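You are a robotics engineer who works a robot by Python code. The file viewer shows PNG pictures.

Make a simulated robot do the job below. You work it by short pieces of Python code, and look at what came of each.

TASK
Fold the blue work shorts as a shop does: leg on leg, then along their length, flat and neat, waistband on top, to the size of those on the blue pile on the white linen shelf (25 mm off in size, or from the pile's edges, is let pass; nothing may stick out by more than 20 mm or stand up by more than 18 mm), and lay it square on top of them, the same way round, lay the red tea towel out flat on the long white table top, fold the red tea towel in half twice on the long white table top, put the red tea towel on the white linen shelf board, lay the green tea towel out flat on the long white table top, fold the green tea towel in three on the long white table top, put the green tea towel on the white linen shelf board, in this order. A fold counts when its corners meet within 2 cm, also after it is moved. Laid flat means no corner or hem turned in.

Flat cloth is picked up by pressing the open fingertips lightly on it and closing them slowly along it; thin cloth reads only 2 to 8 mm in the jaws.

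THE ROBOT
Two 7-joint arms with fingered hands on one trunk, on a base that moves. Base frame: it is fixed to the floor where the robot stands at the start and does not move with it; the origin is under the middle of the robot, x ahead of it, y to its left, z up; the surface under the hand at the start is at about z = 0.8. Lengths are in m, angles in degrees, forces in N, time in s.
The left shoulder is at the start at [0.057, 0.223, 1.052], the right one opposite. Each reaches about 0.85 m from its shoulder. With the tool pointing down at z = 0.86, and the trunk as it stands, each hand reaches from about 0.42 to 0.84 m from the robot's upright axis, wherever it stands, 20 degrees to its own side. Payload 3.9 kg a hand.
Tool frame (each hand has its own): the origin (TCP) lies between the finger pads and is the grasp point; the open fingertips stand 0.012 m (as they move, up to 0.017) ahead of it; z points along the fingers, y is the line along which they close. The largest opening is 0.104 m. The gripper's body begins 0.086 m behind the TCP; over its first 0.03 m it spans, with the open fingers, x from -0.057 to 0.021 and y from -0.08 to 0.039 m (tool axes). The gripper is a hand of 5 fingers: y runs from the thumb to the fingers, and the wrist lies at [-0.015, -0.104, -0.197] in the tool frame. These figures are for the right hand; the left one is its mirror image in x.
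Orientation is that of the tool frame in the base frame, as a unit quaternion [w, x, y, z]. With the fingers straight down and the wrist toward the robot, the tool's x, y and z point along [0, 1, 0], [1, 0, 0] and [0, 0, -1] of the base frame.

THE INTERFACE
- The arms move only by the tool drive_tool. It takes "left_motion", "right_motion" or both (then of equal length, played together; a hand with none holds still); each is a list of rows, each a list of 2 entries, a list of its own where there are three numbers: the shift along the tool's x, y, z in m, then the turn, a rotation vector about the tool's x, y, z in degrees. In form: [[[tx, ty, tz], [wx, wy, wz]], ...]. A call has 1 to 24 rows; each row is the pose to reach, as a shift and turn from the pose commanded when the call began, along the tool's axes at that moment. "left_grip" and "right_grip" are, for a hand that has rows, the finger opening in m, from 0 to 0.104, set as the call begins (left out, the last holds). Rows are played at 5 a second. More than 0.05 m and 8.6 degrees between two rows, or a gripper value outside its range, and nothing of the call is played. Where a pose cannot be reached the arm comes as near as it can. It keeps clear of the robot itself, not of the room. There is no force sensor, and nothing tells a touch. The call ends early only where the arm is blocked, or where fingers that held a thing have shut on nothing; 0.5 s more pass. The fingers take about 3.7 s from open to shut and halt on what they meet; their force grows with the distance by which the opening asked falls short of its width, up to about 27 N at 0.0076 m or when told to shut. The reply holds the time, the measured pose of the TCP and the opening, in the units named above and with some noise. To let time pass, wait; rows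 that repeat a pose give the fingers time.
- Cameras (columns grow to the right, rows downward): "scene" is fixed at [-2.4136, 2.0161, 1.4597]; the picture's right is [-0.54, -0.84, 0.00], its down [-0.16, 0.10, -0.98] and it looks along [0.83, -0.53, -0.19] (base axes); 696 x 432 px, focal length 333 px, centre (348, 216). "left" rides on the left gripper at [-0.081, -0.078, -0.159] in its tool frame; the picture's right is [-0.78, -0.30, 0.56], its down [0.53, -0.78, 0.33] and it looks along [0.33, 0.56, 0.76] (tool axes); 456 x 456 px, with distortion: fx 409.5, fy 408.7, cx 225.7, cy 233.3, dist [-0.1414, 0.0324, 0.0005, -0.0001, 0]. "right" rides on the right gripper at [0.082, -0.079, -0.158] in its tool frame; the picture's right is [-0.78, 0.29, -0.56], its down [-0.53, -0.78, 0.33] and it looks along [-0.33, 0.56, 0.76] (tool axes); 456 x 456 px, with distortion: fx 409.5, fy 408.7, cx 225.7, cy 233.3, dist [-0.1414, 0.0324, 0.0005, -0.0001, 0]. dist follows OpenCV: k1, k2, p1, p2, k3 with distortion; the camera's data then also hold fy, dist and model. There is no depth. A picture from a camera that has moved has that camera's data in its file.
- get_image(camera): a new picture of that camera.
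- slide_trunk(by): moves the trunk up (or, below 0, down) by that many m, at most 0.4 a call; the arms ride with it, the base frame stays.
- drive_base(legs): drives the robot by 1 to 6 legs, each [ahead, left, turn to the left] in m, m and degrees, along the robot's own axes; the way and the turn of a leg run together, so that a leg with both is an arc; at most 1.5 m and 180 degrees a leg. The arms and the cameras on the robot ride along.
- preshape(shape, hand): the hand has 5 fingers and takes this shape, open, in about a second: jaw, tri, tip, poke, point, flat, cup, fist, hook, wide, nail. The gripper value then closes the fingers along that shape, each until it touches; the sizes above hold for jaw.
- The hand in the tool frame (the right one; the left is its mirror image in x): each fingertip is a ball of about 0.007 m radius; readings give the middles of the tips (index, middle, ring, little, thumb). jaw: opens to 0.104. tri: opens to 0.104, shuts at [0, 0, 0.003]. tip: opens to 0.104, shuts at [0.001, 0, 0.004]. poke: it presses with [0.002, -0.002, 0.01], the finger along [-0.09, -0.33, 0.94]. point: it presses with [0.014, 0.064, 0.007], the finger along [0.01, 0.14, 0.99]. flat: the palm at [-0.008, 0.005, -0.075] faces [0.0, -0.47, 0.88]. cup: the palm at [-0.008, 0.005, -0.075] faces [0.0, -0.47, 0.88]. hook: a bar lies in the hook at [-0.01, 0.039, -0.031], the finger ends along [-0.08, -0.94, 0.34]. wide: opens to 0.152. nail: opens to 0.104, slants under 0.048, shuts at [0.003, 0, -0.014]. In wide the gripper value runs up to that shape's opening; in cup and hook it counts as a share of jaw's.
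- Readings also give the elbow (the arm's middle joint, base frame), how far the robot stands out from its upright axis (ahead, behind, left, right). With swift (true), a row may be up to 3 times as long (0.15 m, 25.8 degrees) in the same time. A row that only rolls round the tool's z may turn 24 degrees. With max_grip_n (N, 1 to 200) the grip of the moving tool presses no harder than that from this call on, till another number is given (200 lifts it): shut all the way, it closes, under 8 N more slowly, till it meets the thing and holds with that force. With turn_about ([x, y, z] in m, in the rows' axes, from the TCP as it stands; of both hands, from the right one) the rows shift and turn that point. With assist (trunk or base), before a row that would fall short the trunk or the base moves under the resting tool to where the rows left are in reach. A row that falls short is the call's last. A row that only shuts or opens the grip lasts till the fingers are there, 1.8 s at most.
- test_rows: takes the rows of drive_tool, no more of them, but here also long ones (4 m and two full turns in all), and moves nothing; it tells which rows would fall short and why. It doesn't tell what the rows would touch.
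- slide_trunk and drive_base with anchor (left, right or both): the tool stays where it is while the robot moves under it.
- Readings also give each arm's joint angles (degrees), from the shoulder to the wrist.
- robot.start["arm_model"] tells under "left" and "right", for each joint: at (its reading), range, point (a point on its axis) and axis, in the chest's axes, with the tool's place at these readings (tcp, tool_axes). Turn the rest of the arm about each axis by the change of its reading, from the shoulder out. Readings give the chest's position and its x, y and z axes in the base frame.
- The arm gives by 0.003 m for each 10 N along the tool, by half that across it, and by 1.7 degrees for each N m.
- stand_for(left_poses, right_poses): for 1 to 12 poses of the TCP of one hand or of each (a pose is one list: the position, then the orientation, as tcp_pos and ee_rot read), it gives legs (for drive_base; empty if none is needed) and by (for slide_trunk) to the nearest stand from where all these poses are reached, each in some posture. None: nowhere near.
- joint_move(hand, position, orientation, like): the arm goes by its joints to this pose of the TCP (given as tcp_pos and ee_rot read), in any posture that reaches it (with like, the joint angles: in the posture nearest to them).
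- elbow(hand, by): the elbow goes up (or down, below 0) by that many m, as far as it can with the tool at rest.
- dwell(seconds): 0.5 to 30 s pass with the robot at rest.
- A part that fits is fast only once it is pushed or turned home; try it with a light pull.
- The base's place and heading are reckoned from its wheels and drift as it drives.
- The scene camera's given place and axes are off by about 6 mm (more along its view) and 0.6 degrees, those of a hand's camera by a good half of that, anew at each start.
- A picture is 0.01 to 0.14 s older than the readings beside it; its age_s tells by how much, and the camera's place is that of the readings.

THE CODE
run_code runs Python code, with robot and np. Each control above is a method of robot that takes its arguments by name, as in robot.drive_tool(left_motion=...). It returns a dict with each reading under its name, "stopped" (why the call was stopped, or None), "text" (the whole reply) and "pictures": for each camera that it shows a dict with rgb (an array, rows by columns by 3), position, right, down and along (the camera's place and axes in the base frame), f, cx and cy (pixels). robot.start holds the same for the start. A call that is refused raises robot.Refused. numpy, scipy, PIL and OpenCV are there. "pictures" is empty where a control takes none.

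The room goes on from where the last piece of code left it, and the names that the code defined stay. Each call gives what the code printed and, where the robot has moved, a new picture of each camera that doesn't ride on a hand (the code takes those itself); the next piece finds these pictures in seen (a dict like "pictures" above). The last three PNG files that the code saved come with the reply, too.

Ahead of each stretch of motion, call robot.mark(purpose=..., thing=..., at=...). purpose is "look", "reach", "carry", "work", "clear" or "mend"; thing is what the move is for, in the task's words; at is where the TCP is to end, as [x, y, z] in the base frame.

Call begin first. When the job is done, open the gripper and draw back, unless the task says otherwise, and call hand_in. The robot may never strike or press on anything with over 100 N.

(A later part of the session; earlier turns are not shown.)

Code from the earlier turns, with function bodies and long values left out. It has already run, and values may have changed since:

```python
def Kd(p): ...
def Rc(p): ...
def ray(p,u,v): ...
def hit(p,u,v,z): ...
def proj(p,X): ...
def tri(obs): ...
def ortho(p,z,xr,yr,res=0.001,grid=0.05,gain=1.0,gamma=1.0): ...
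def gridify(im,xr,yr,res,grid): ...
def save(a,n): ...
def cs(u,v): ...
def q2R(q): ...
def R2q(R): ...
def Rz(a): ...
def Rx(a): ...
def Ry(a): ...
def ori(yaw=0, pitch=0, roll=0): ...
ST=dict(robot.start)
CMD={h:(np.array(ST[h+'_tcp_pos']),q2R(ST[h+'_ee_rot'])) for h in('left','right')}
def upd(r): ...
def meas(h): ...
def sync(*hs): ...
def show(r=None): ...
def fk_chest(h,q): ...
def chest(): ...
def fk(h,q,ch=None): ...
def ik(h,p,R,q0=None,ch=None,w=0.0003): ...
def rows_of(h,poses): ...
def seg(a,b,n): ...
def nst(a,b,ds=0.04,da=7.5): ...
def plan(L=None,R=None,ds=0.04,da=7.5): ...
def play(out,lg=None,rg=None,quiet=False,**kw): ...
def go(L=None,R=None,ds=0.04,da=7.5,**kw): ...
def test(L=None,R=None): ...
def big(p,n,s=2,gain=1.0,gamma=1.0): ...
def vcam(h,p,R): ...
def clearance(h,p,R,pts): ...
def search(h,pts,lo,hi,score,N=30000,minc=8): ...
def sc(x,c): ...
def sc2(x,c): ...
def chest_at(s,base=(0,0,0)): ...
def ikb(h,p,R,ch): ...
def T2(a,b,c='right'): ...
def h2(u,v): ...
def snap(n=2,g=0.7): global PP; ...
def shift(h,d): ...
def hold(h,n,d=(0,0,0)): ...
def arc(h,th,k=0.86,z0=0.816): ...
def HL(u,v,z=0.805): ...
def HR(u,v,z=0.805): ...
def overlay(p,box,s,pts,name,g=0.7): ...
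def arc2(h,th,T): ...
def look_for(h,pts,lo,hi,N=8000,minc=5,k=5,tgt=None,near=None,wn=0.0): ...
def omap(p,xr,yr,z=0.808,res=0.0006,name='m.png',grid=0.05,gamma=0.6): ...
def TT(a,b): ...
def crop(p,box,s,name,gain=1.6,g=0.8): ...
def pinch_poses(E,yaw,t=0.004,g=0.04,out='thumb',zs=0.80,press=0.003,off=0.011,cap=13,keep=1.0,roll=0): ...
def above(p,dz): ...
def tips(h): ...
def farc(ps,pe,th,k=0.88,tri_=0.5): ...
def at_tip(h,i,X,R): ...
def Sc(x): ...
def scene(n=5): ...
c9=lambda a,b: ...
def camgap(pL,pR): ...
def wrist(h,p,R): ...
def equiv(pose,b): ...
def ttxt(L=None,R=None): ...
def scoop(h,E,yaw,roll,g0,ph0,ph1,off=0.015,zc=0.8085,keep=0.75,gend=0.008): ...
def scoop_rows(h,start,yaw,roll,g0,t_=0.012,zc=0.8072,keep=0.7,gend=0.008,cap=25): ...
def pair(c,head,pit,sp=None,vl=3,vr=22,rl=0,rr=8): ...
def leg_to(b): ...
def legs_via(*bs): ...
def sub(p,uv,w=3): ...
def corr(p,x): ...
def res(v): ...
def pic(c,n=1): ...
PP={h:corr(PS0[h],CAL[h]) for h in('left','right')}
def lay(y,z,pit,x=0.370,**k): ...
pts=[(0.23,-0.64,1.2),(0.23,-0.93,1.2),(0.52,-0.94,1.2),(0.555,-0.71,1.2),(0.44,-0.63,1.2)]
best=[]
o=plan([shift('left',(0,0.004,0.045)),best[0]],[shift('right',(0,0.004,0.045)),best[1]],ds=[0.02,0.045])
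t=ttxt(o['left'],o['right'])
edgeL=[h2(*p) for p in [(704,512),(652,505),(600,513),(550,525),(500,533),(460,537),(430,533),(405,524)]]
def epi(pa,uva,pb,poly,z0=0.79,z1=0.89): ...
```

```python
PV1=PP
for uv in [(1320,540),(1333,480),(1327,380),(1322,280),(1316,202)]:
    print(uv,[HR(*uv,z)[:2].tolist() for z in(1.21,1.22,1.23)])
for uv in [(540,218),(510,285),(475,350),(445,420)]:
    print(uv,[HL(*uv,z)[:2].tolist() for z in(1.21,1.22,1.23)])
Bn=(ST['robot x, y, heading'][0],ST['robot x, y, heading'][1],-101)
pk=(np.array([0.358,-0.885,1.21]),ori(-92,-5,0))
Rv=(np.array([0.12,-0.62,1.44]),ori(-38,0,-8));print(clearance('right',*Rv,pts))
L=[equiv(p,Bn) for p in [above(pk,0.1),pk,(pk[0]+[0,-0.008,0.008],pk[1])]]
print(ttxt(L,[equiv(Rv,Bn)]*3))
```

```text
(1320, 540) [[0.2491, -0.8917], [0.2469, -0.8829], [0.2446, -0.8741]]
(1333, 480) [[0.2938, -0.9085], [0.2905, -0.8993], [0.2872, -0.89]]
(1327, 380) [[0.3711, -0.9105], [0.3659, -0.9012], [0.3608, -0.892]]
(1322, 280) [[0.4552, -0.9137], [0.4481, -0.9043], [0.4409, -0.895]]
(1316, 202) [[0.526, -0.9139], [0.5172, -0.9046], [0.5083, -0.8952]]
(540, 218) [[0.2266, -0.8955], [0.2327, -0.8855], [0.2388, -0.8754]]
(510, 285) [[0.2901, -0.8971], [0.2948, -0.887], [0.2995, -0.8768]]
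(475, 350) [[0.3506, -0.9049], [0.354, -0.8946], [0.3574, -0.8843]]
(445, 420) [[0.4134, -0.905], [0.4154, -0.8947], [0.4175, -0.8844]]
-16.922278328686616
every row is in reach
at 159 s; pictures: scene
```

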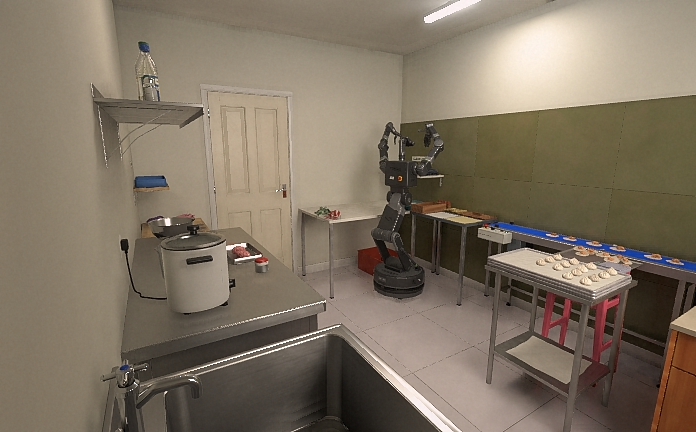

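```python
robot.mark(purpose='mend',thing='blue work shorts: draw them 15 mm back, square with the pile',at=[0.358,-0.89,1.21])
Rv=(np.array([0.13,-0.645,1.47]),ori(-28,-2,-10));print(clearance('right',*Rv,pts))
t=ttxt([equiv(above(pk,0.06),Bn)],[equiv(Rv,Bn)]);print(t)
if t.startswith('every'):
    r=robot.drive_base(legs=[[0,0,-21]]);upd(r);sync();show()
    o=plan([(np.array([0.36,-0.86,1.275]),ori(-92,0,0))],[Rv],ds=0.045);t=ttxt(o['left'],o['right']);print(t)
    if t.startswith('every'):
        play(o,lg=0.04);snap(3);print(tips('left'),ST['left_elbow'])
```

```text
7.0
every row is in reach
t 161.1 stop None base [0.0521, -0.2062, -100.7] chest [0.0619, -0.1794, 1.2686] trunk [-0.383, 0.009]
  left [ 0.3653 -0.7016  1.5195] err [0. 0. 0.] 0.0 gap 0.0655 q [140.8, 38.0, -84.8, 28.1, 110.9, -115.2, -42.7]
  right [ 0.0064 -0.6608  1.4891] err [0. 0. 0.] 0.0 gap 0.0693 q [131.1, 5.0, -71.6, 52.8, 99.5, -93.5, 4.7]
every row is in reach
t 164.0 stop None base [0.0521, -0.2062, -100.7] chest [0.0631, -0.1798, 1.2684] trunk [-0.383, 0.009]
  left [ 0.3611 -0.8614  1.2746] err [ 0.0011 -0.0014 -0.0004] 0.1 gap 0.039 q [119.5, 52.6, -100.3, 67.1, 86.8, -74.7, 23.0]
  right [ 0.131  -0.6461  1.47  ] err [ 0.001  -0.0011  0.    ] 0.2 gap 0.0693 q [135.4, -10.7, -80.8, 36.8, 120.0, -86.9, -15.6]
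[[ 0.3547 -0.8876  1.2699]
 [ 0.3713 -0.889   1.2706]
 [ 0.3883 -0.8904  1.2737]
 [ 0.4031 -0.8931  1.2871]
 [ 0.3623 -0.8324  1.2717]] [0.482, -0.489, 1.371]
at 164 s; pictures: scene, h.png
```

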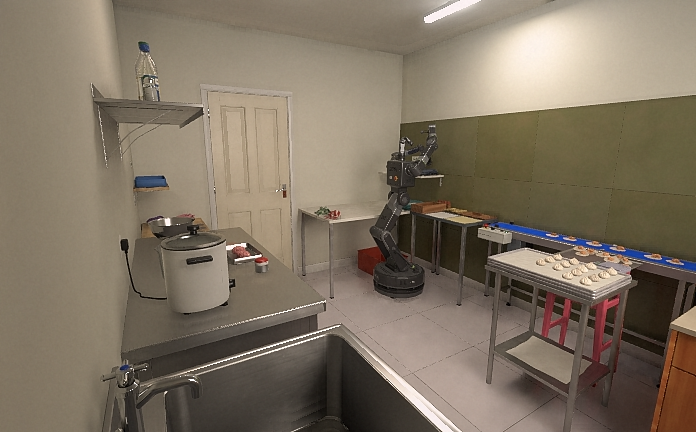

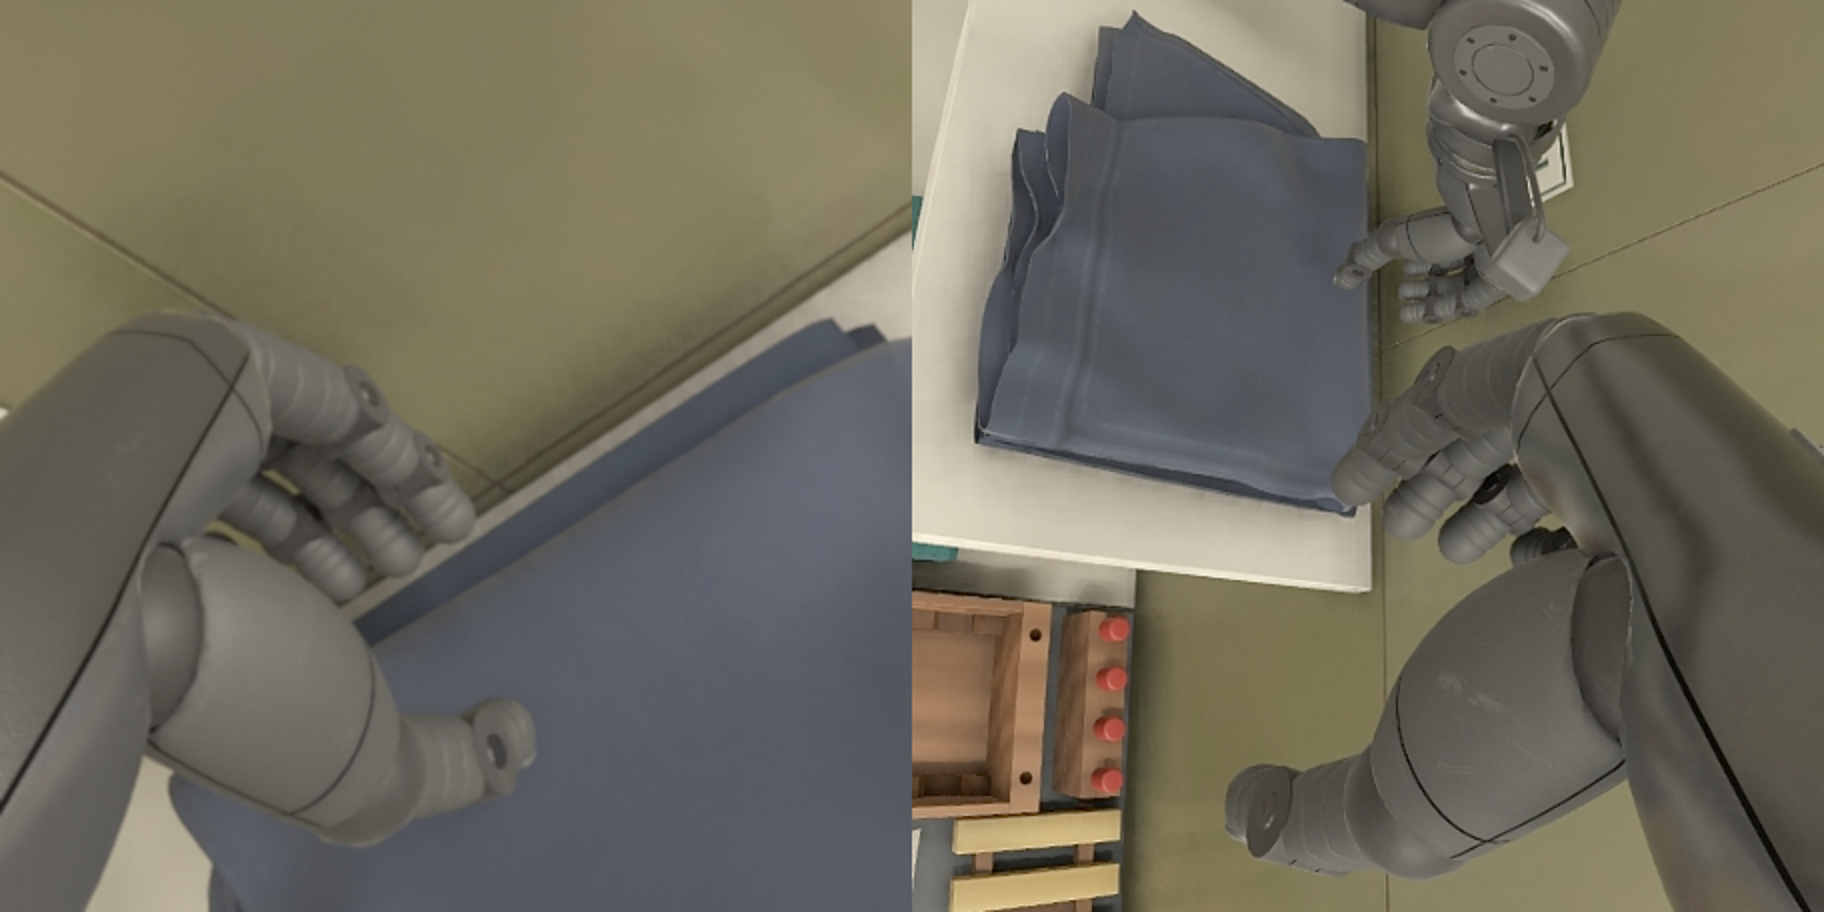

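```python
print(PP['left']['position'])
for uv in [(380,640),(500,570),(640,480),(780,395),(880,343)]: print('mine',[HL(*uv,z)[:2].tolist() for z in(1.205,1.215)])
for uv in [(360,622),(500,528),(700,395),(828,318)]: print('pile',HL(*uv,1.19))
for uv in [(500,500),(700,370),(900,237)]: print('shelf rear',HL(*uv,1.162))
print('wall seam',tri([(PP['left'],*h2(497,484)),(PP['right'],*h2(1392-912,346))]),tri([(PP['left'],*h2(497,484)),(PV1['right'],*h2(1350-912,409))]))
```

```text
[ 0.28171877 -0.77880874  1.43020279]
mine [[0.4244, -0.9049], [0.4181, -0.8993]]
mine [[0.3719, -0.9017], [0.3679, -0.8962]]
mine [[0.3171, -0.9004], [0.3155, -0.895]]
mine [[0.2684, -0.8974], [0.269, -0.8921]]
mine [[0.2374, -0.8929], [0.2394, -0.8878]]
pile [ 0.4401 -0.9249  1.19  ]
pile [ 0.3714 -0.9241  1.19  ]
pile [ 0.2878 -0.9221  1.19  ]
pile [ 0.2411 -0.9181  1.19  ]
shelf rear [ 0.3769 -0.9519  1.162 ]
shelf rear [ 0.2832 -0.9476  1.162 ]
shelf rear [ 0.1991 -0.9443  1.162 ]
wall seam (array([ 0.35365843, -0.92297616,  1.21815432]), [0.0025, 0.0025]) (array([ 0.35177035, -0.92265214,  1.21812224]), [0.004, 0.004])
at 164 s; pictures: none, as the robot has not moved
```

```python
sync()
pk=(np.array([0.356,-0.887,1.2135]),ori(-92,-7,0))
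t=ttxt([above(pk,0.025),pk]);print(t)
if t.startswith('every'):
    go([above(pk,0.028),pk],None,ds=[0.02,0.008]);print(tips('left'))
    play({'left':seg(CMD['left'],(pk[0]+[0,0.006,-0.001],ori(-92,-9,0)),6)},lg=0.0,max_grip_n=15);print(tips('left'));snap(2)
```

```text
every row is in reach
t 165.8 stop None base [0.0521, -0.2061, -100.7] chest [0.0626, -0.1774, 1.2685] trunk [-0.383, 0.009]
  left [ 0.3559 -0.8853  1.218 ] err [-0.0001  0.0017  0.0045] 0.4 gap 0.039 q [111.4, 46.0, -99.5, 54.7, 89.7, -74.4, 17.3]
  right [ 0.1309 -0.644   1.4706] err [-0.0001  0.0021  0.0006] 0.1 gap 0.0693 q [135.3, -10.9, -80.9, 36.5, 120.0, -87.0, -15.8]
[[ 0.3495 -0.9108  1.2102]
 [ 0.3663 -0.9101  1.2109]
 [ 0.3831 -0.914   1.2138]
 [ 0.3979 -0.9183  1.2268]
 [ 0.3568 -0.8578  1.218 ]]
t 167.4 stop None base [0.0521, -0.2062, -100.7] chest [0.0626, -0.1798, 1.2684] trunk [-0.383, 0.009]
  left [ 0.3553 -0.8824  1.2166] err [-0.0007 -0.0014  0.0041] 0.2 gap 0.0125 q [111.4, 45.2, -99.3, 53.4, 90.5, -76.6, 16.4]
  right [ 0.1311 -0.6459  1.4701] err [0.0001 0.0002 0.0001] 0.1 gap 0.0693 q [135.4, -10.8, -80.8, 36.7, 120.0, -86.9, -15.7]
[[ 0.3496 -0.8877  1.211 ]
 [ 0.3665 -0.8881  1.2113]
 [ 0.3825 -0.8893  1.215 ]
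 [ 0.3983 -0.8931  1.2279]
 [ 0.3577 -0.8565  1.2181]]
at 169 s; pictures: scene, h.png
```

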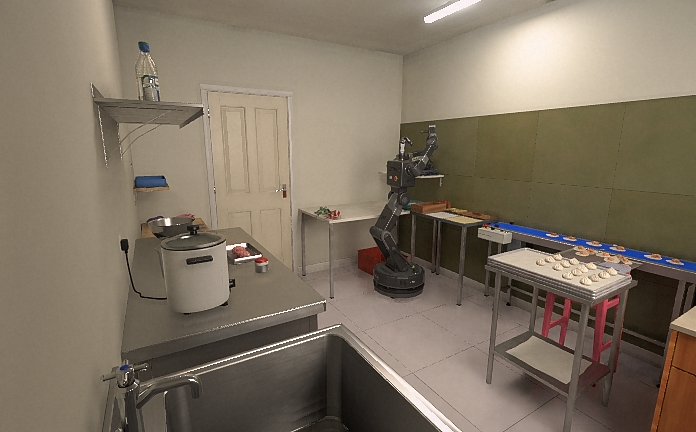

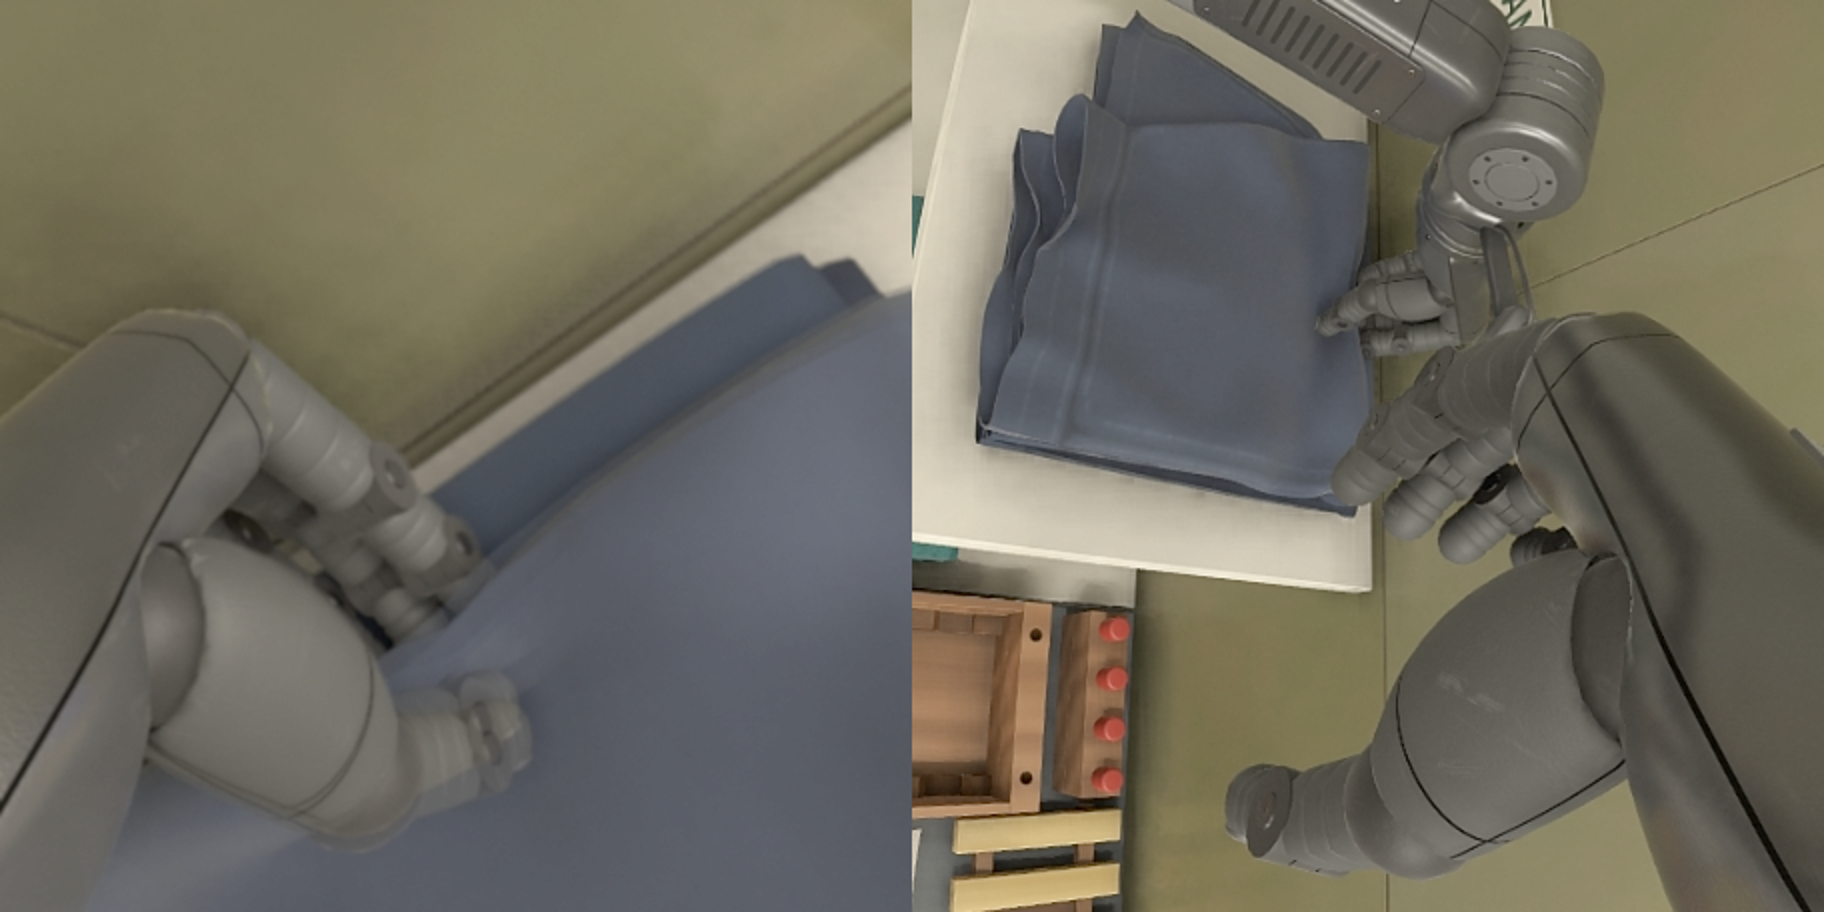

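```python
def marks():
    pass
PB=PP
go([(np.array([0.356,-0.883,1.224]),ori(-92,-5,0)),(np.array([0.356,-0.892,1.224]),ori(-92,0,0))],None,ds=0.004);print(tips('left'));snap(3)
def cmp_ortho(A,B_,z,xr,yr,res=0.0005,name='m.png'):
    save(np.concatenate([ortho(p,z,xr,yr,res,0.025,gamma=0.7) for p in(A,B_)],1),name)
cmp_ortho(PB['right'],PP['right'],1.208,(0.2,0.58),(-0.96,-0.6))
```

```text
t 170.3 stop None base [0.0521, -0.2061, -100.7] chest [0.063, -0.1786, 1.2682] trunk [-0.383, 0.009]
  left [ 0.356  -0.8904  1.2248] err [0.     0.0016 0.0008] 0.2 gap 0.0 q [113.1, 49.9, -101.0, 62.5, 86.6, -68.4, 21.9]
  right [ 0.1311 -0.6452  1.4704] err [0.0001 0.0009 0.0004] 0.1 gap 0.0693 q [135.3, -10.9, -80.8, 36.5, 120.0, -87.0, -15.8]
[[ 0.3443 -0.8889  1.222 ]
 [ 0.369  -0.8918  1.2215]
 [ 0.3836 -0.8925  1.224 ]
 [ 0.399  -0.8933  1.2362]
 [ 0.3557 -0.8712  1.2222]]
at 171 s; pictures: scene, h.png, m.png
```

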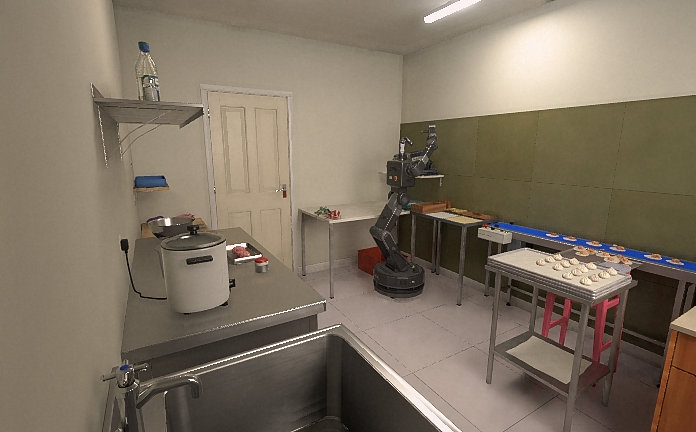

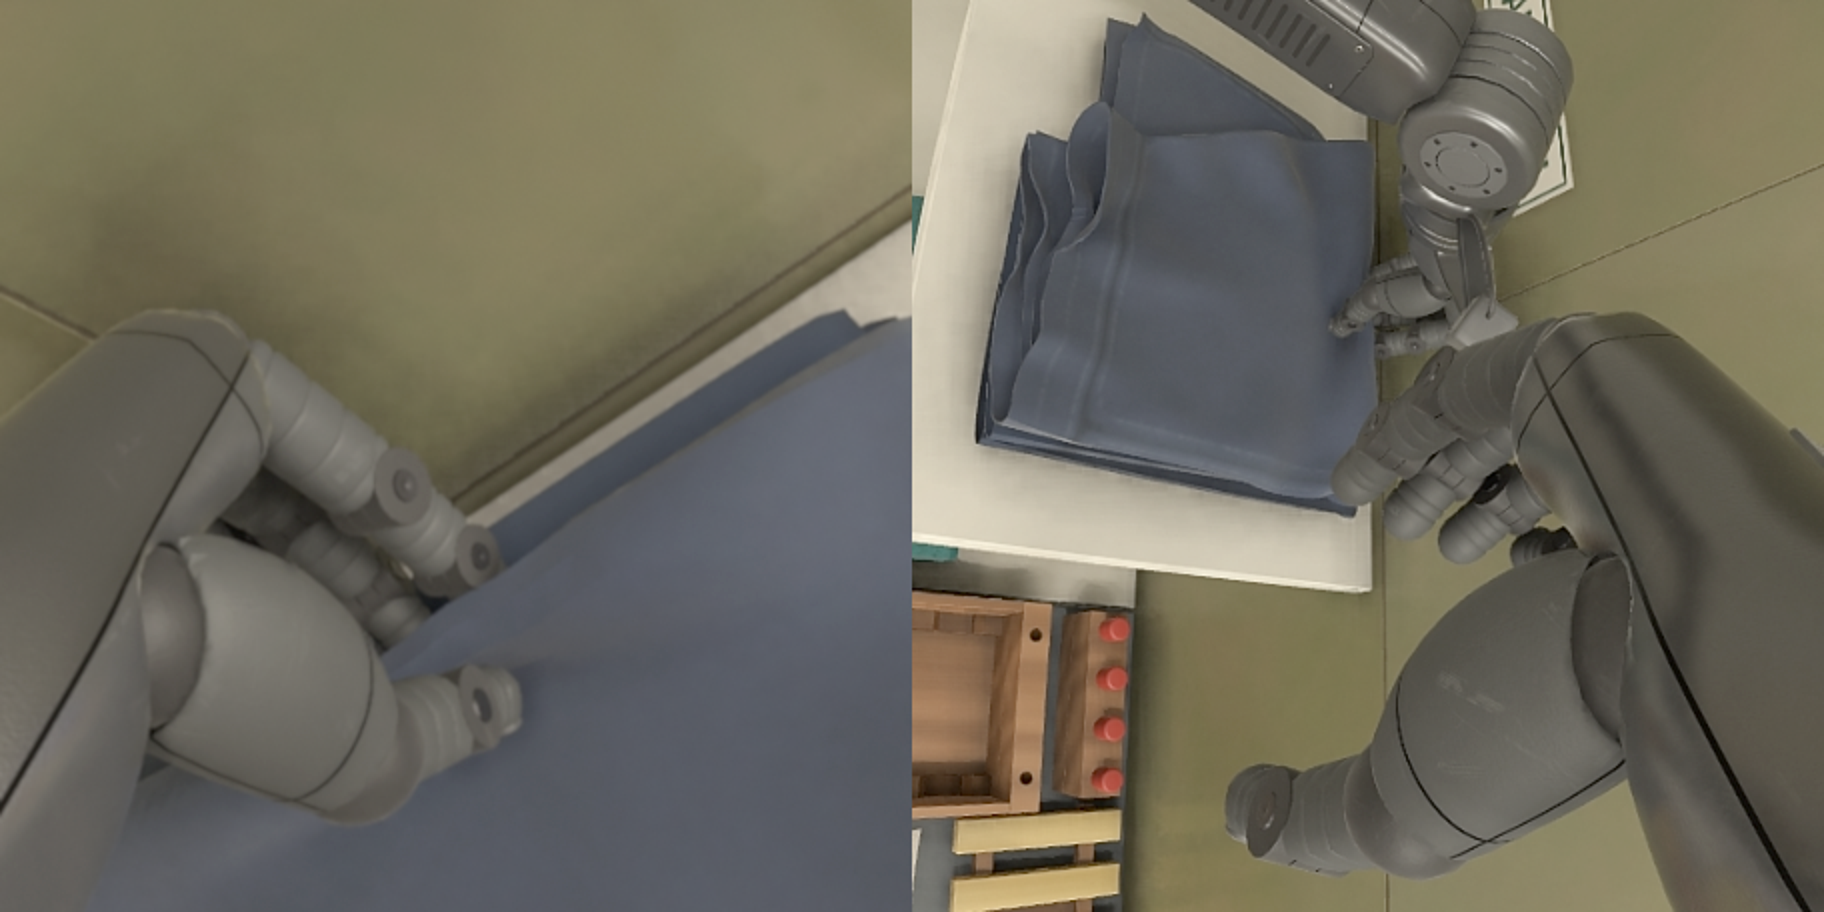

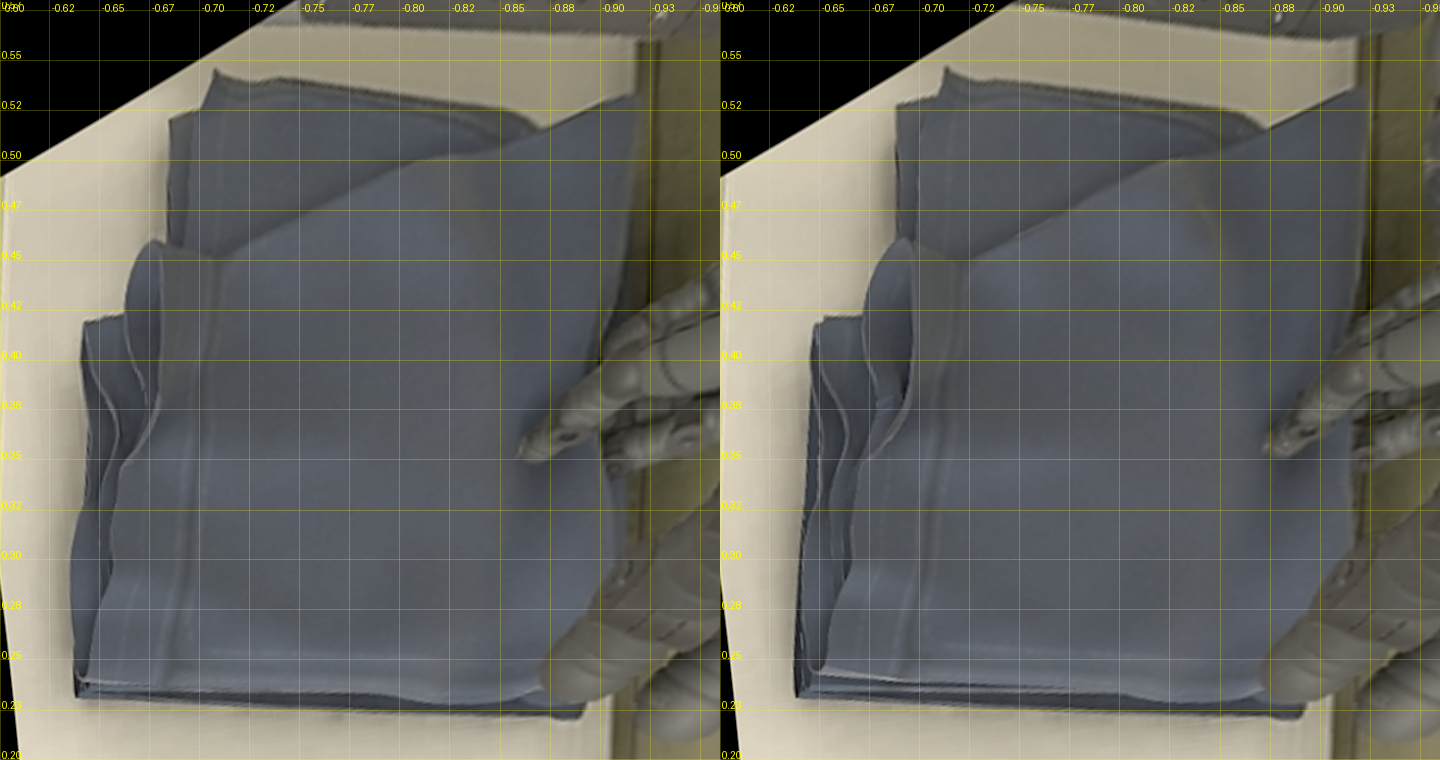

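```python
go([(np.array([0.356,-0.900,1.223]),ori(-92,4,0))],None,ds=0.003);print(tips('left'))
play({'left':seg(CMD['left'],(np.array([0.356,-0.903,1.232]),ori(-92,10,0)),6)},lg=0.03);print(tips('left'))
go([(np.array([0.36,-0.90,1.262]),ori(-92,12,0)),(np.array([0.41,-0.80,1.30]),ori(-92,15,0))],None,ds=[0.012,0.04])
snap(3);cmp_ortho(PB['right'],PP['right'],1.208,(0.2,0.58),(-0.96,-0.6))
```

```text
t 171.7 stop None base [0.0521, -0.2062, -100.7] chest [0.0629, -0.1783, 1.2682] trunk [-0.383, 0.009]
  left [ 0.3558 -0.8984  1.225 ] err [-0.0002  0.0016  0.002 ] 0.3 gap 0.0 q [112.6, 51.4, -100.8, 65.0, 84.0, -64.5, 23.9]
  right [ 0.1311 -0.645   1.4703] err [0.0001 0.0011 0.0003] 0.1 gap 0.0693 q [135.3, -10.9, -80.9, 36.5, 120.0, -87.0, -15.8]
[[ 0.3441 -0.8971  1.2221]
 [ 0.3687 -0.9001  1.2218]
 [ 0.3834 -0.9006  1.2243]
 [ 0.3989 -0.9005  1.2364]
 [ 0.3566 -0.8778  1.2204]]
t 173.7 stop None base [0.0521, -0.2061, -100.7] chest [0.0639, -0.1772, 1.2682] trunk [-0.383, 0.009]
  left [ 0.3568 -0.8986  1.2297] err [ 0.0008  0.0044 -0.0023] 0.3 gap 0.03 q [112.8, 55.0, -100.8, 72.0, 78.4, -59.5, 29.2]
  right [ 0.1318 -0.6436  1.4707] err [0.0008 0.0025 0.0007] 0.1 gap 0.0693 q [135.3, -10.8, -80.8, 36.6, 120.0, -87.0, -15.8]
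[[ 0.3512 -0.9203  1.2295]
 [ 0.3671 -0.9206  1.229 ]
 [ 0.3834 -0.9215  1.2325]
 [ 0.398  -0.9218  1.2457]
 [ 0.3574 -0.8741  1.2216]]
t 175.5 stop None base [0.0521, -0.2062, -100.7] chest [0.0638, -0.1788, 1.268] trunk [-0.383, 0.009]
  left [ 0.4096 -0.7991  1.3004] err [-0.0004  0.0009  0.0004] 0.4 gap 0.0302 q [125.2, 73.2, -97.5, 93.4, 76.6, -69.5, 29.3]
  right [ 0.1312 -0.6454  1.4702] err [0.0002 0.0007 0.0002] 0.1 gap 0.0693 q [135.3, -10.8, -80.8, 36.6, 120.0, -87.0, -15.8]
at 175 s; pictures: scene, h.png, m.png
```

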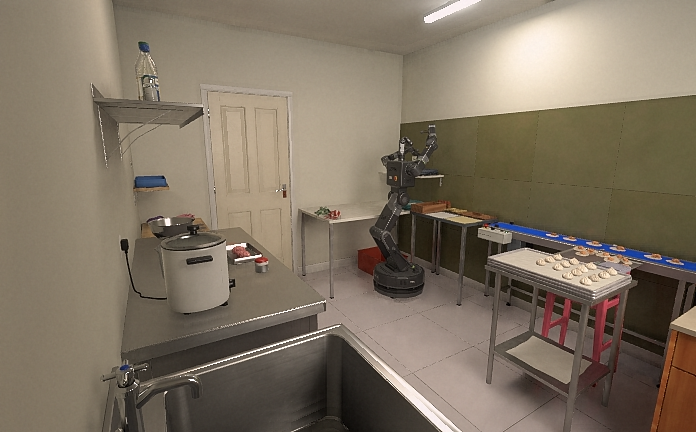

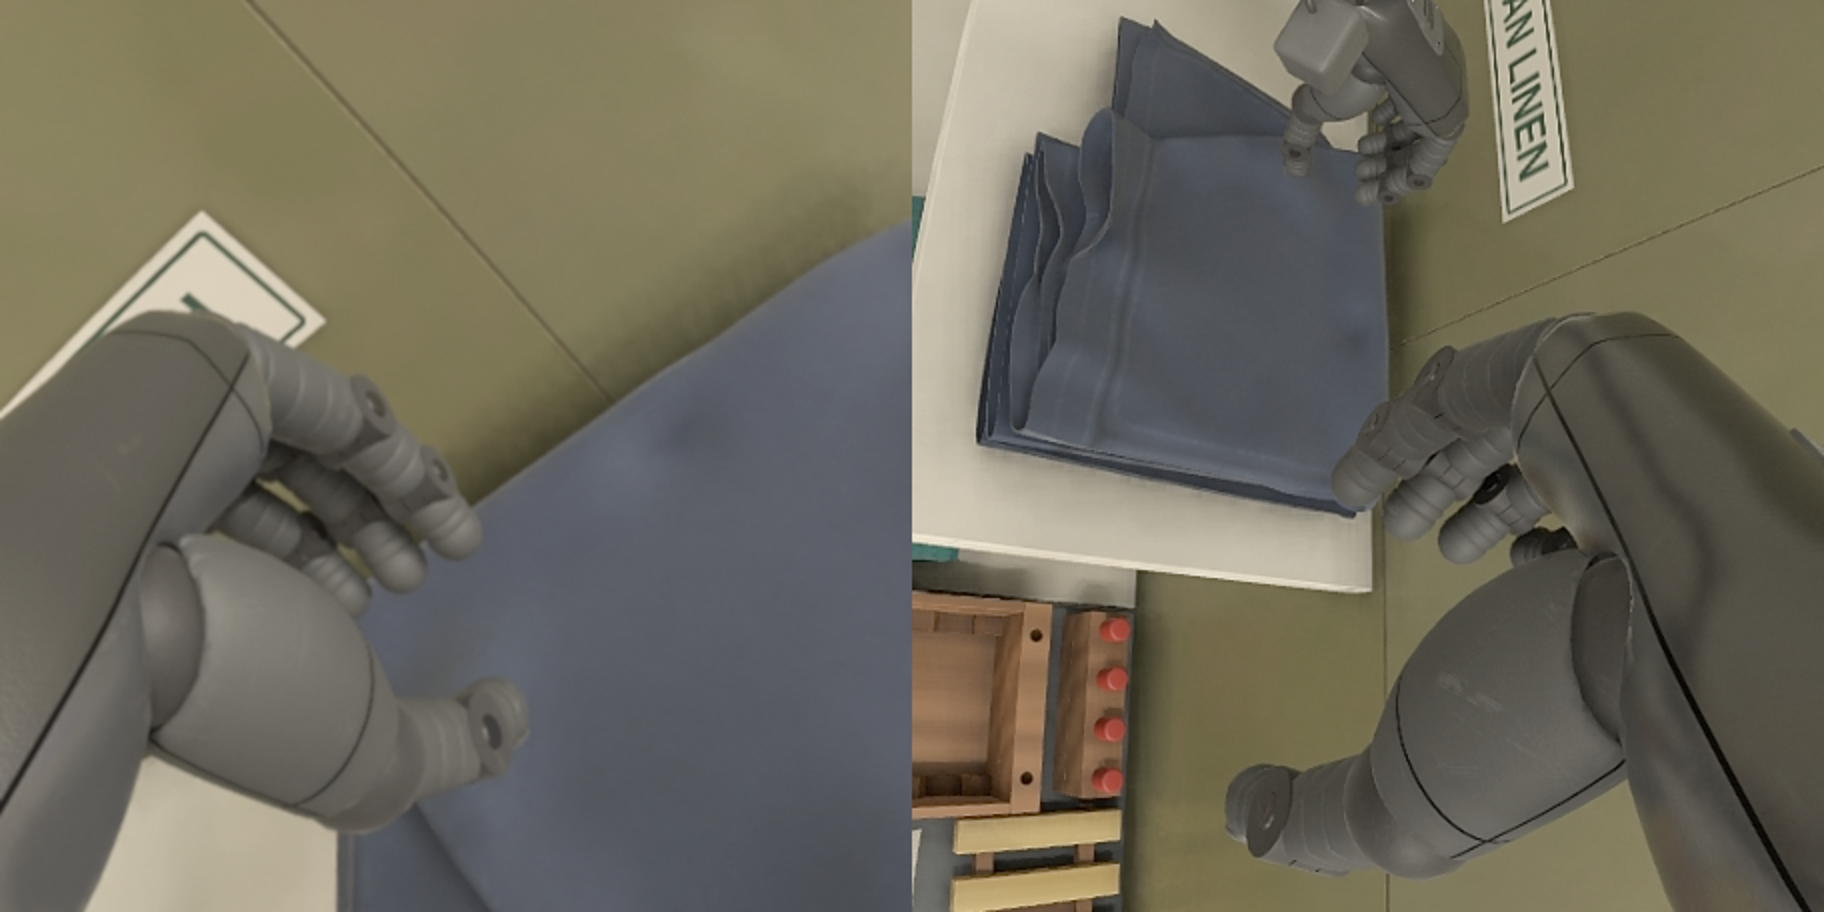

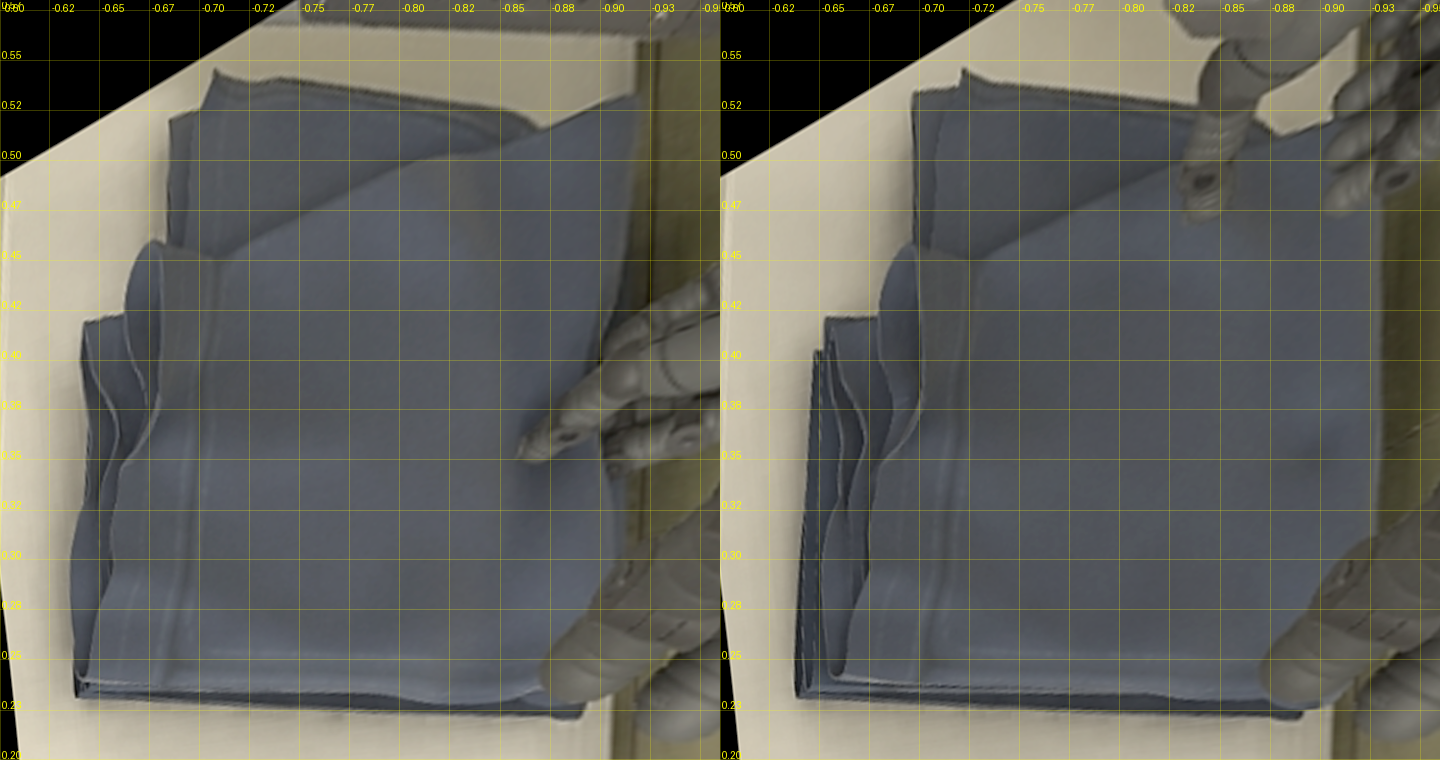

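```python
sync();PB=PP
robot.mark(purpose='work',thing='blue work shorts: smooth the waistband flat',at=[0.405,-0.68,1.21])
Rp_=ori(-92,2,0)
W=[(np.array([0.402,-0.70,1.262]),Rp_),(np.array([0.402,-0.695,1.232]),Rp_),(np.array([0.403,-0.690,1.217]),Rp_),(np.array([0.405,-0.680,1.211]),Rp_)]
t=ttxt(W);print(t)
if t.startswith('every'):
    go(W,None,ds=[0.035,0.015,0.006,0.004],lg=0.008);print(tips('left'));snap(2)
```

```text
every row is in reach
t 178.6 stop None base [0.0521, -0.2062, -100.7] chest [0.0622, -0.1783, 1.2681] trunk [-0.383, 0.009]
  left [ 0.4033 -0.6825  1.2197] err [-0.0017 -0.0025  0.0087] 1.1 gap 0.008 q [122.5, 87.3, -95.2, 115.1, 79.5, -81.6, 36.2]
  right [ 0.1305 -0.6451  1.4702] err [-0.0007  0.0003  0.    ] 0.2 gap 0.0693 q [135.3, -11.0, -80.9, 36.3, 120.0, -87.0, -15.9]
[[ 0.3969 -0.6943  1.215 ]
 [ 0.4129 -0.6933  1.2162]
 [ 0.4306 -0.6949  1.2204]
 [ 0.4461 -0.6961  1.233 ]
 [ 0.4037 -0.6715  1.2157]]
at 179 s; pictures: scene, h.png
```

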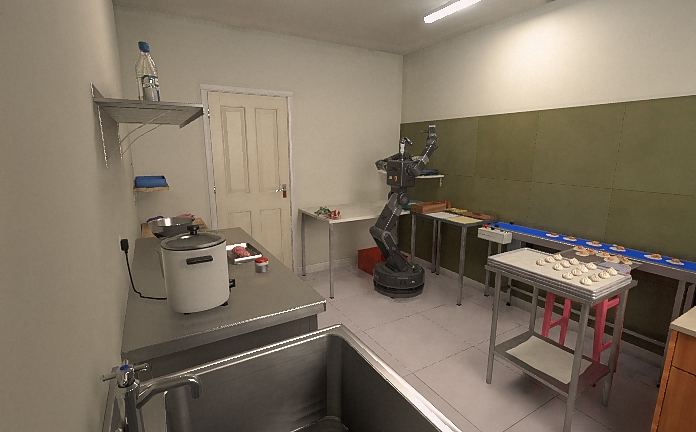

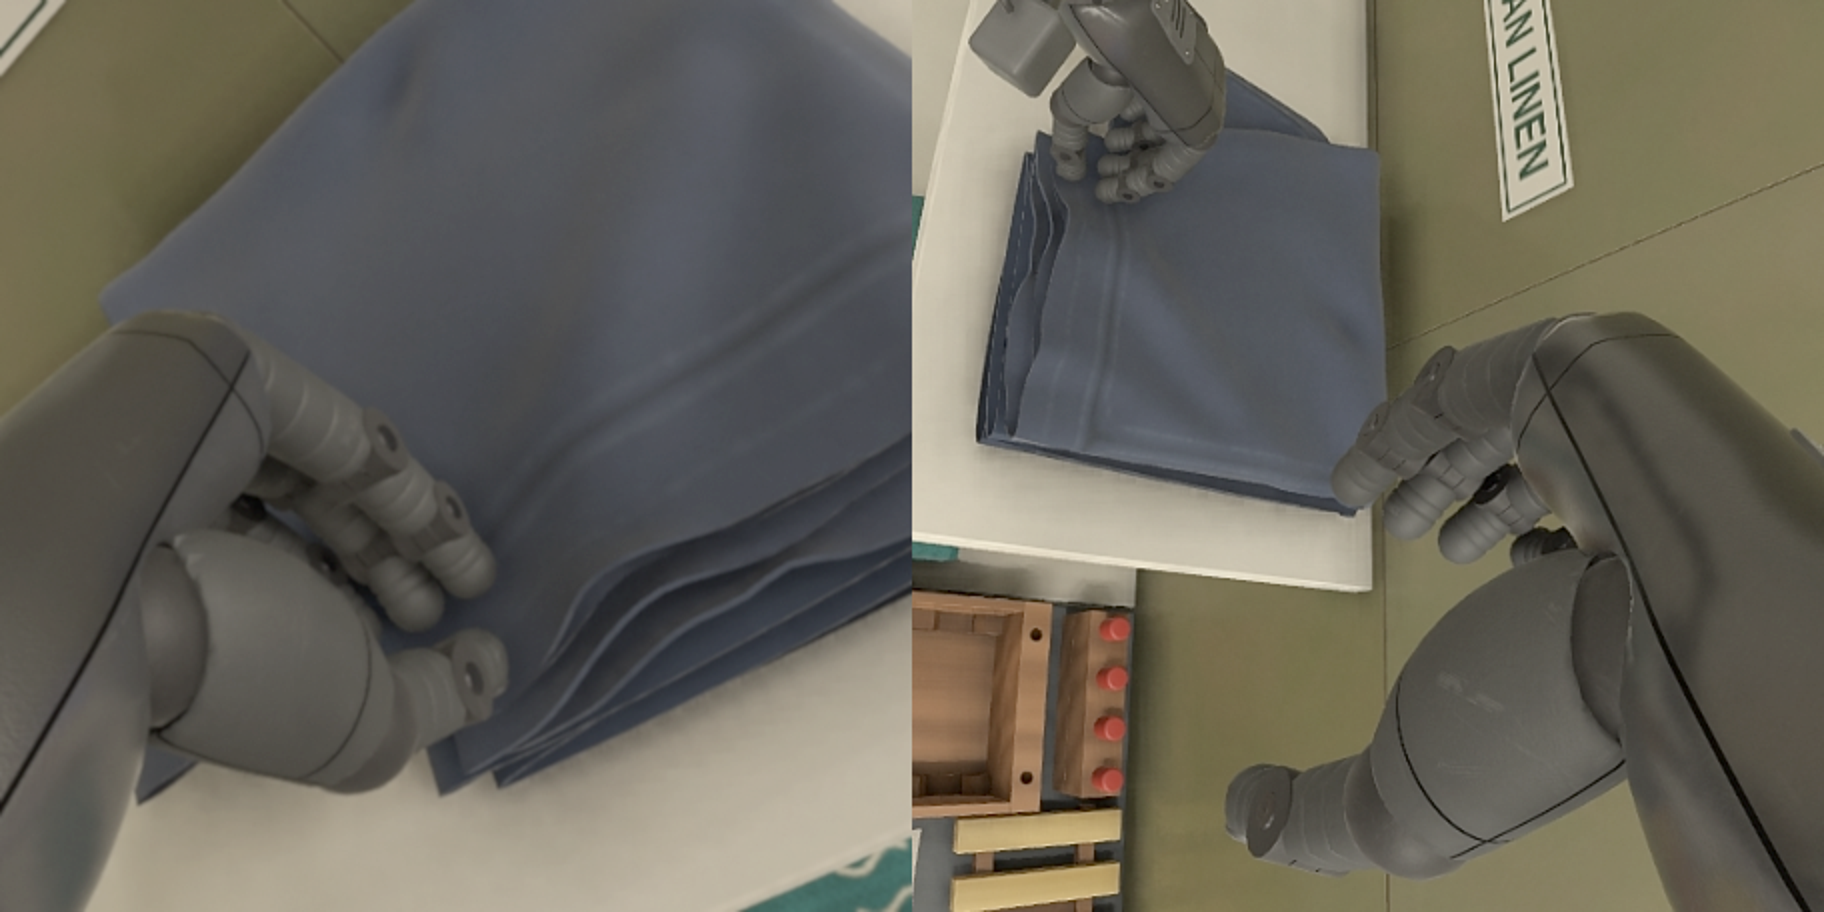

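```python
go([(np.array([0.404,-0.682,1.235]),Rp_),(np.array([0.43,-0.70,1.30]),ori(-100,0,0))],None,ds=[0.012,0.03]);snap(4)
cmp_ortho(PB['right'],PP['right'],1.212,(0.2,0.58),(-0.96,-0.6))
```

```text
t 180.3 stop None base [0.0521, -0.2062, -100.7] chest [0.0635, -0.179, 1.2679] trunk [-0.383, 0.009]
  left [ 0.4295 -0.7002  1.3009] err [-0.0005 -0.0002  0.0009] 0.4 gap 0.0075 q [132.3, 78.4, -95.5, 95.7, 90.7, -90.0, 17.9]
  right [ 0.1309 -0.6458  1.4702] err [-0.0003 -0.0004  0.    ] 0.0 gap 0.0693 q [135.4, -10.8, -80.8, 36.5, 120.0, -87.0, -15.9]
at 180 s; pictures: scene, h.png, m.png
```

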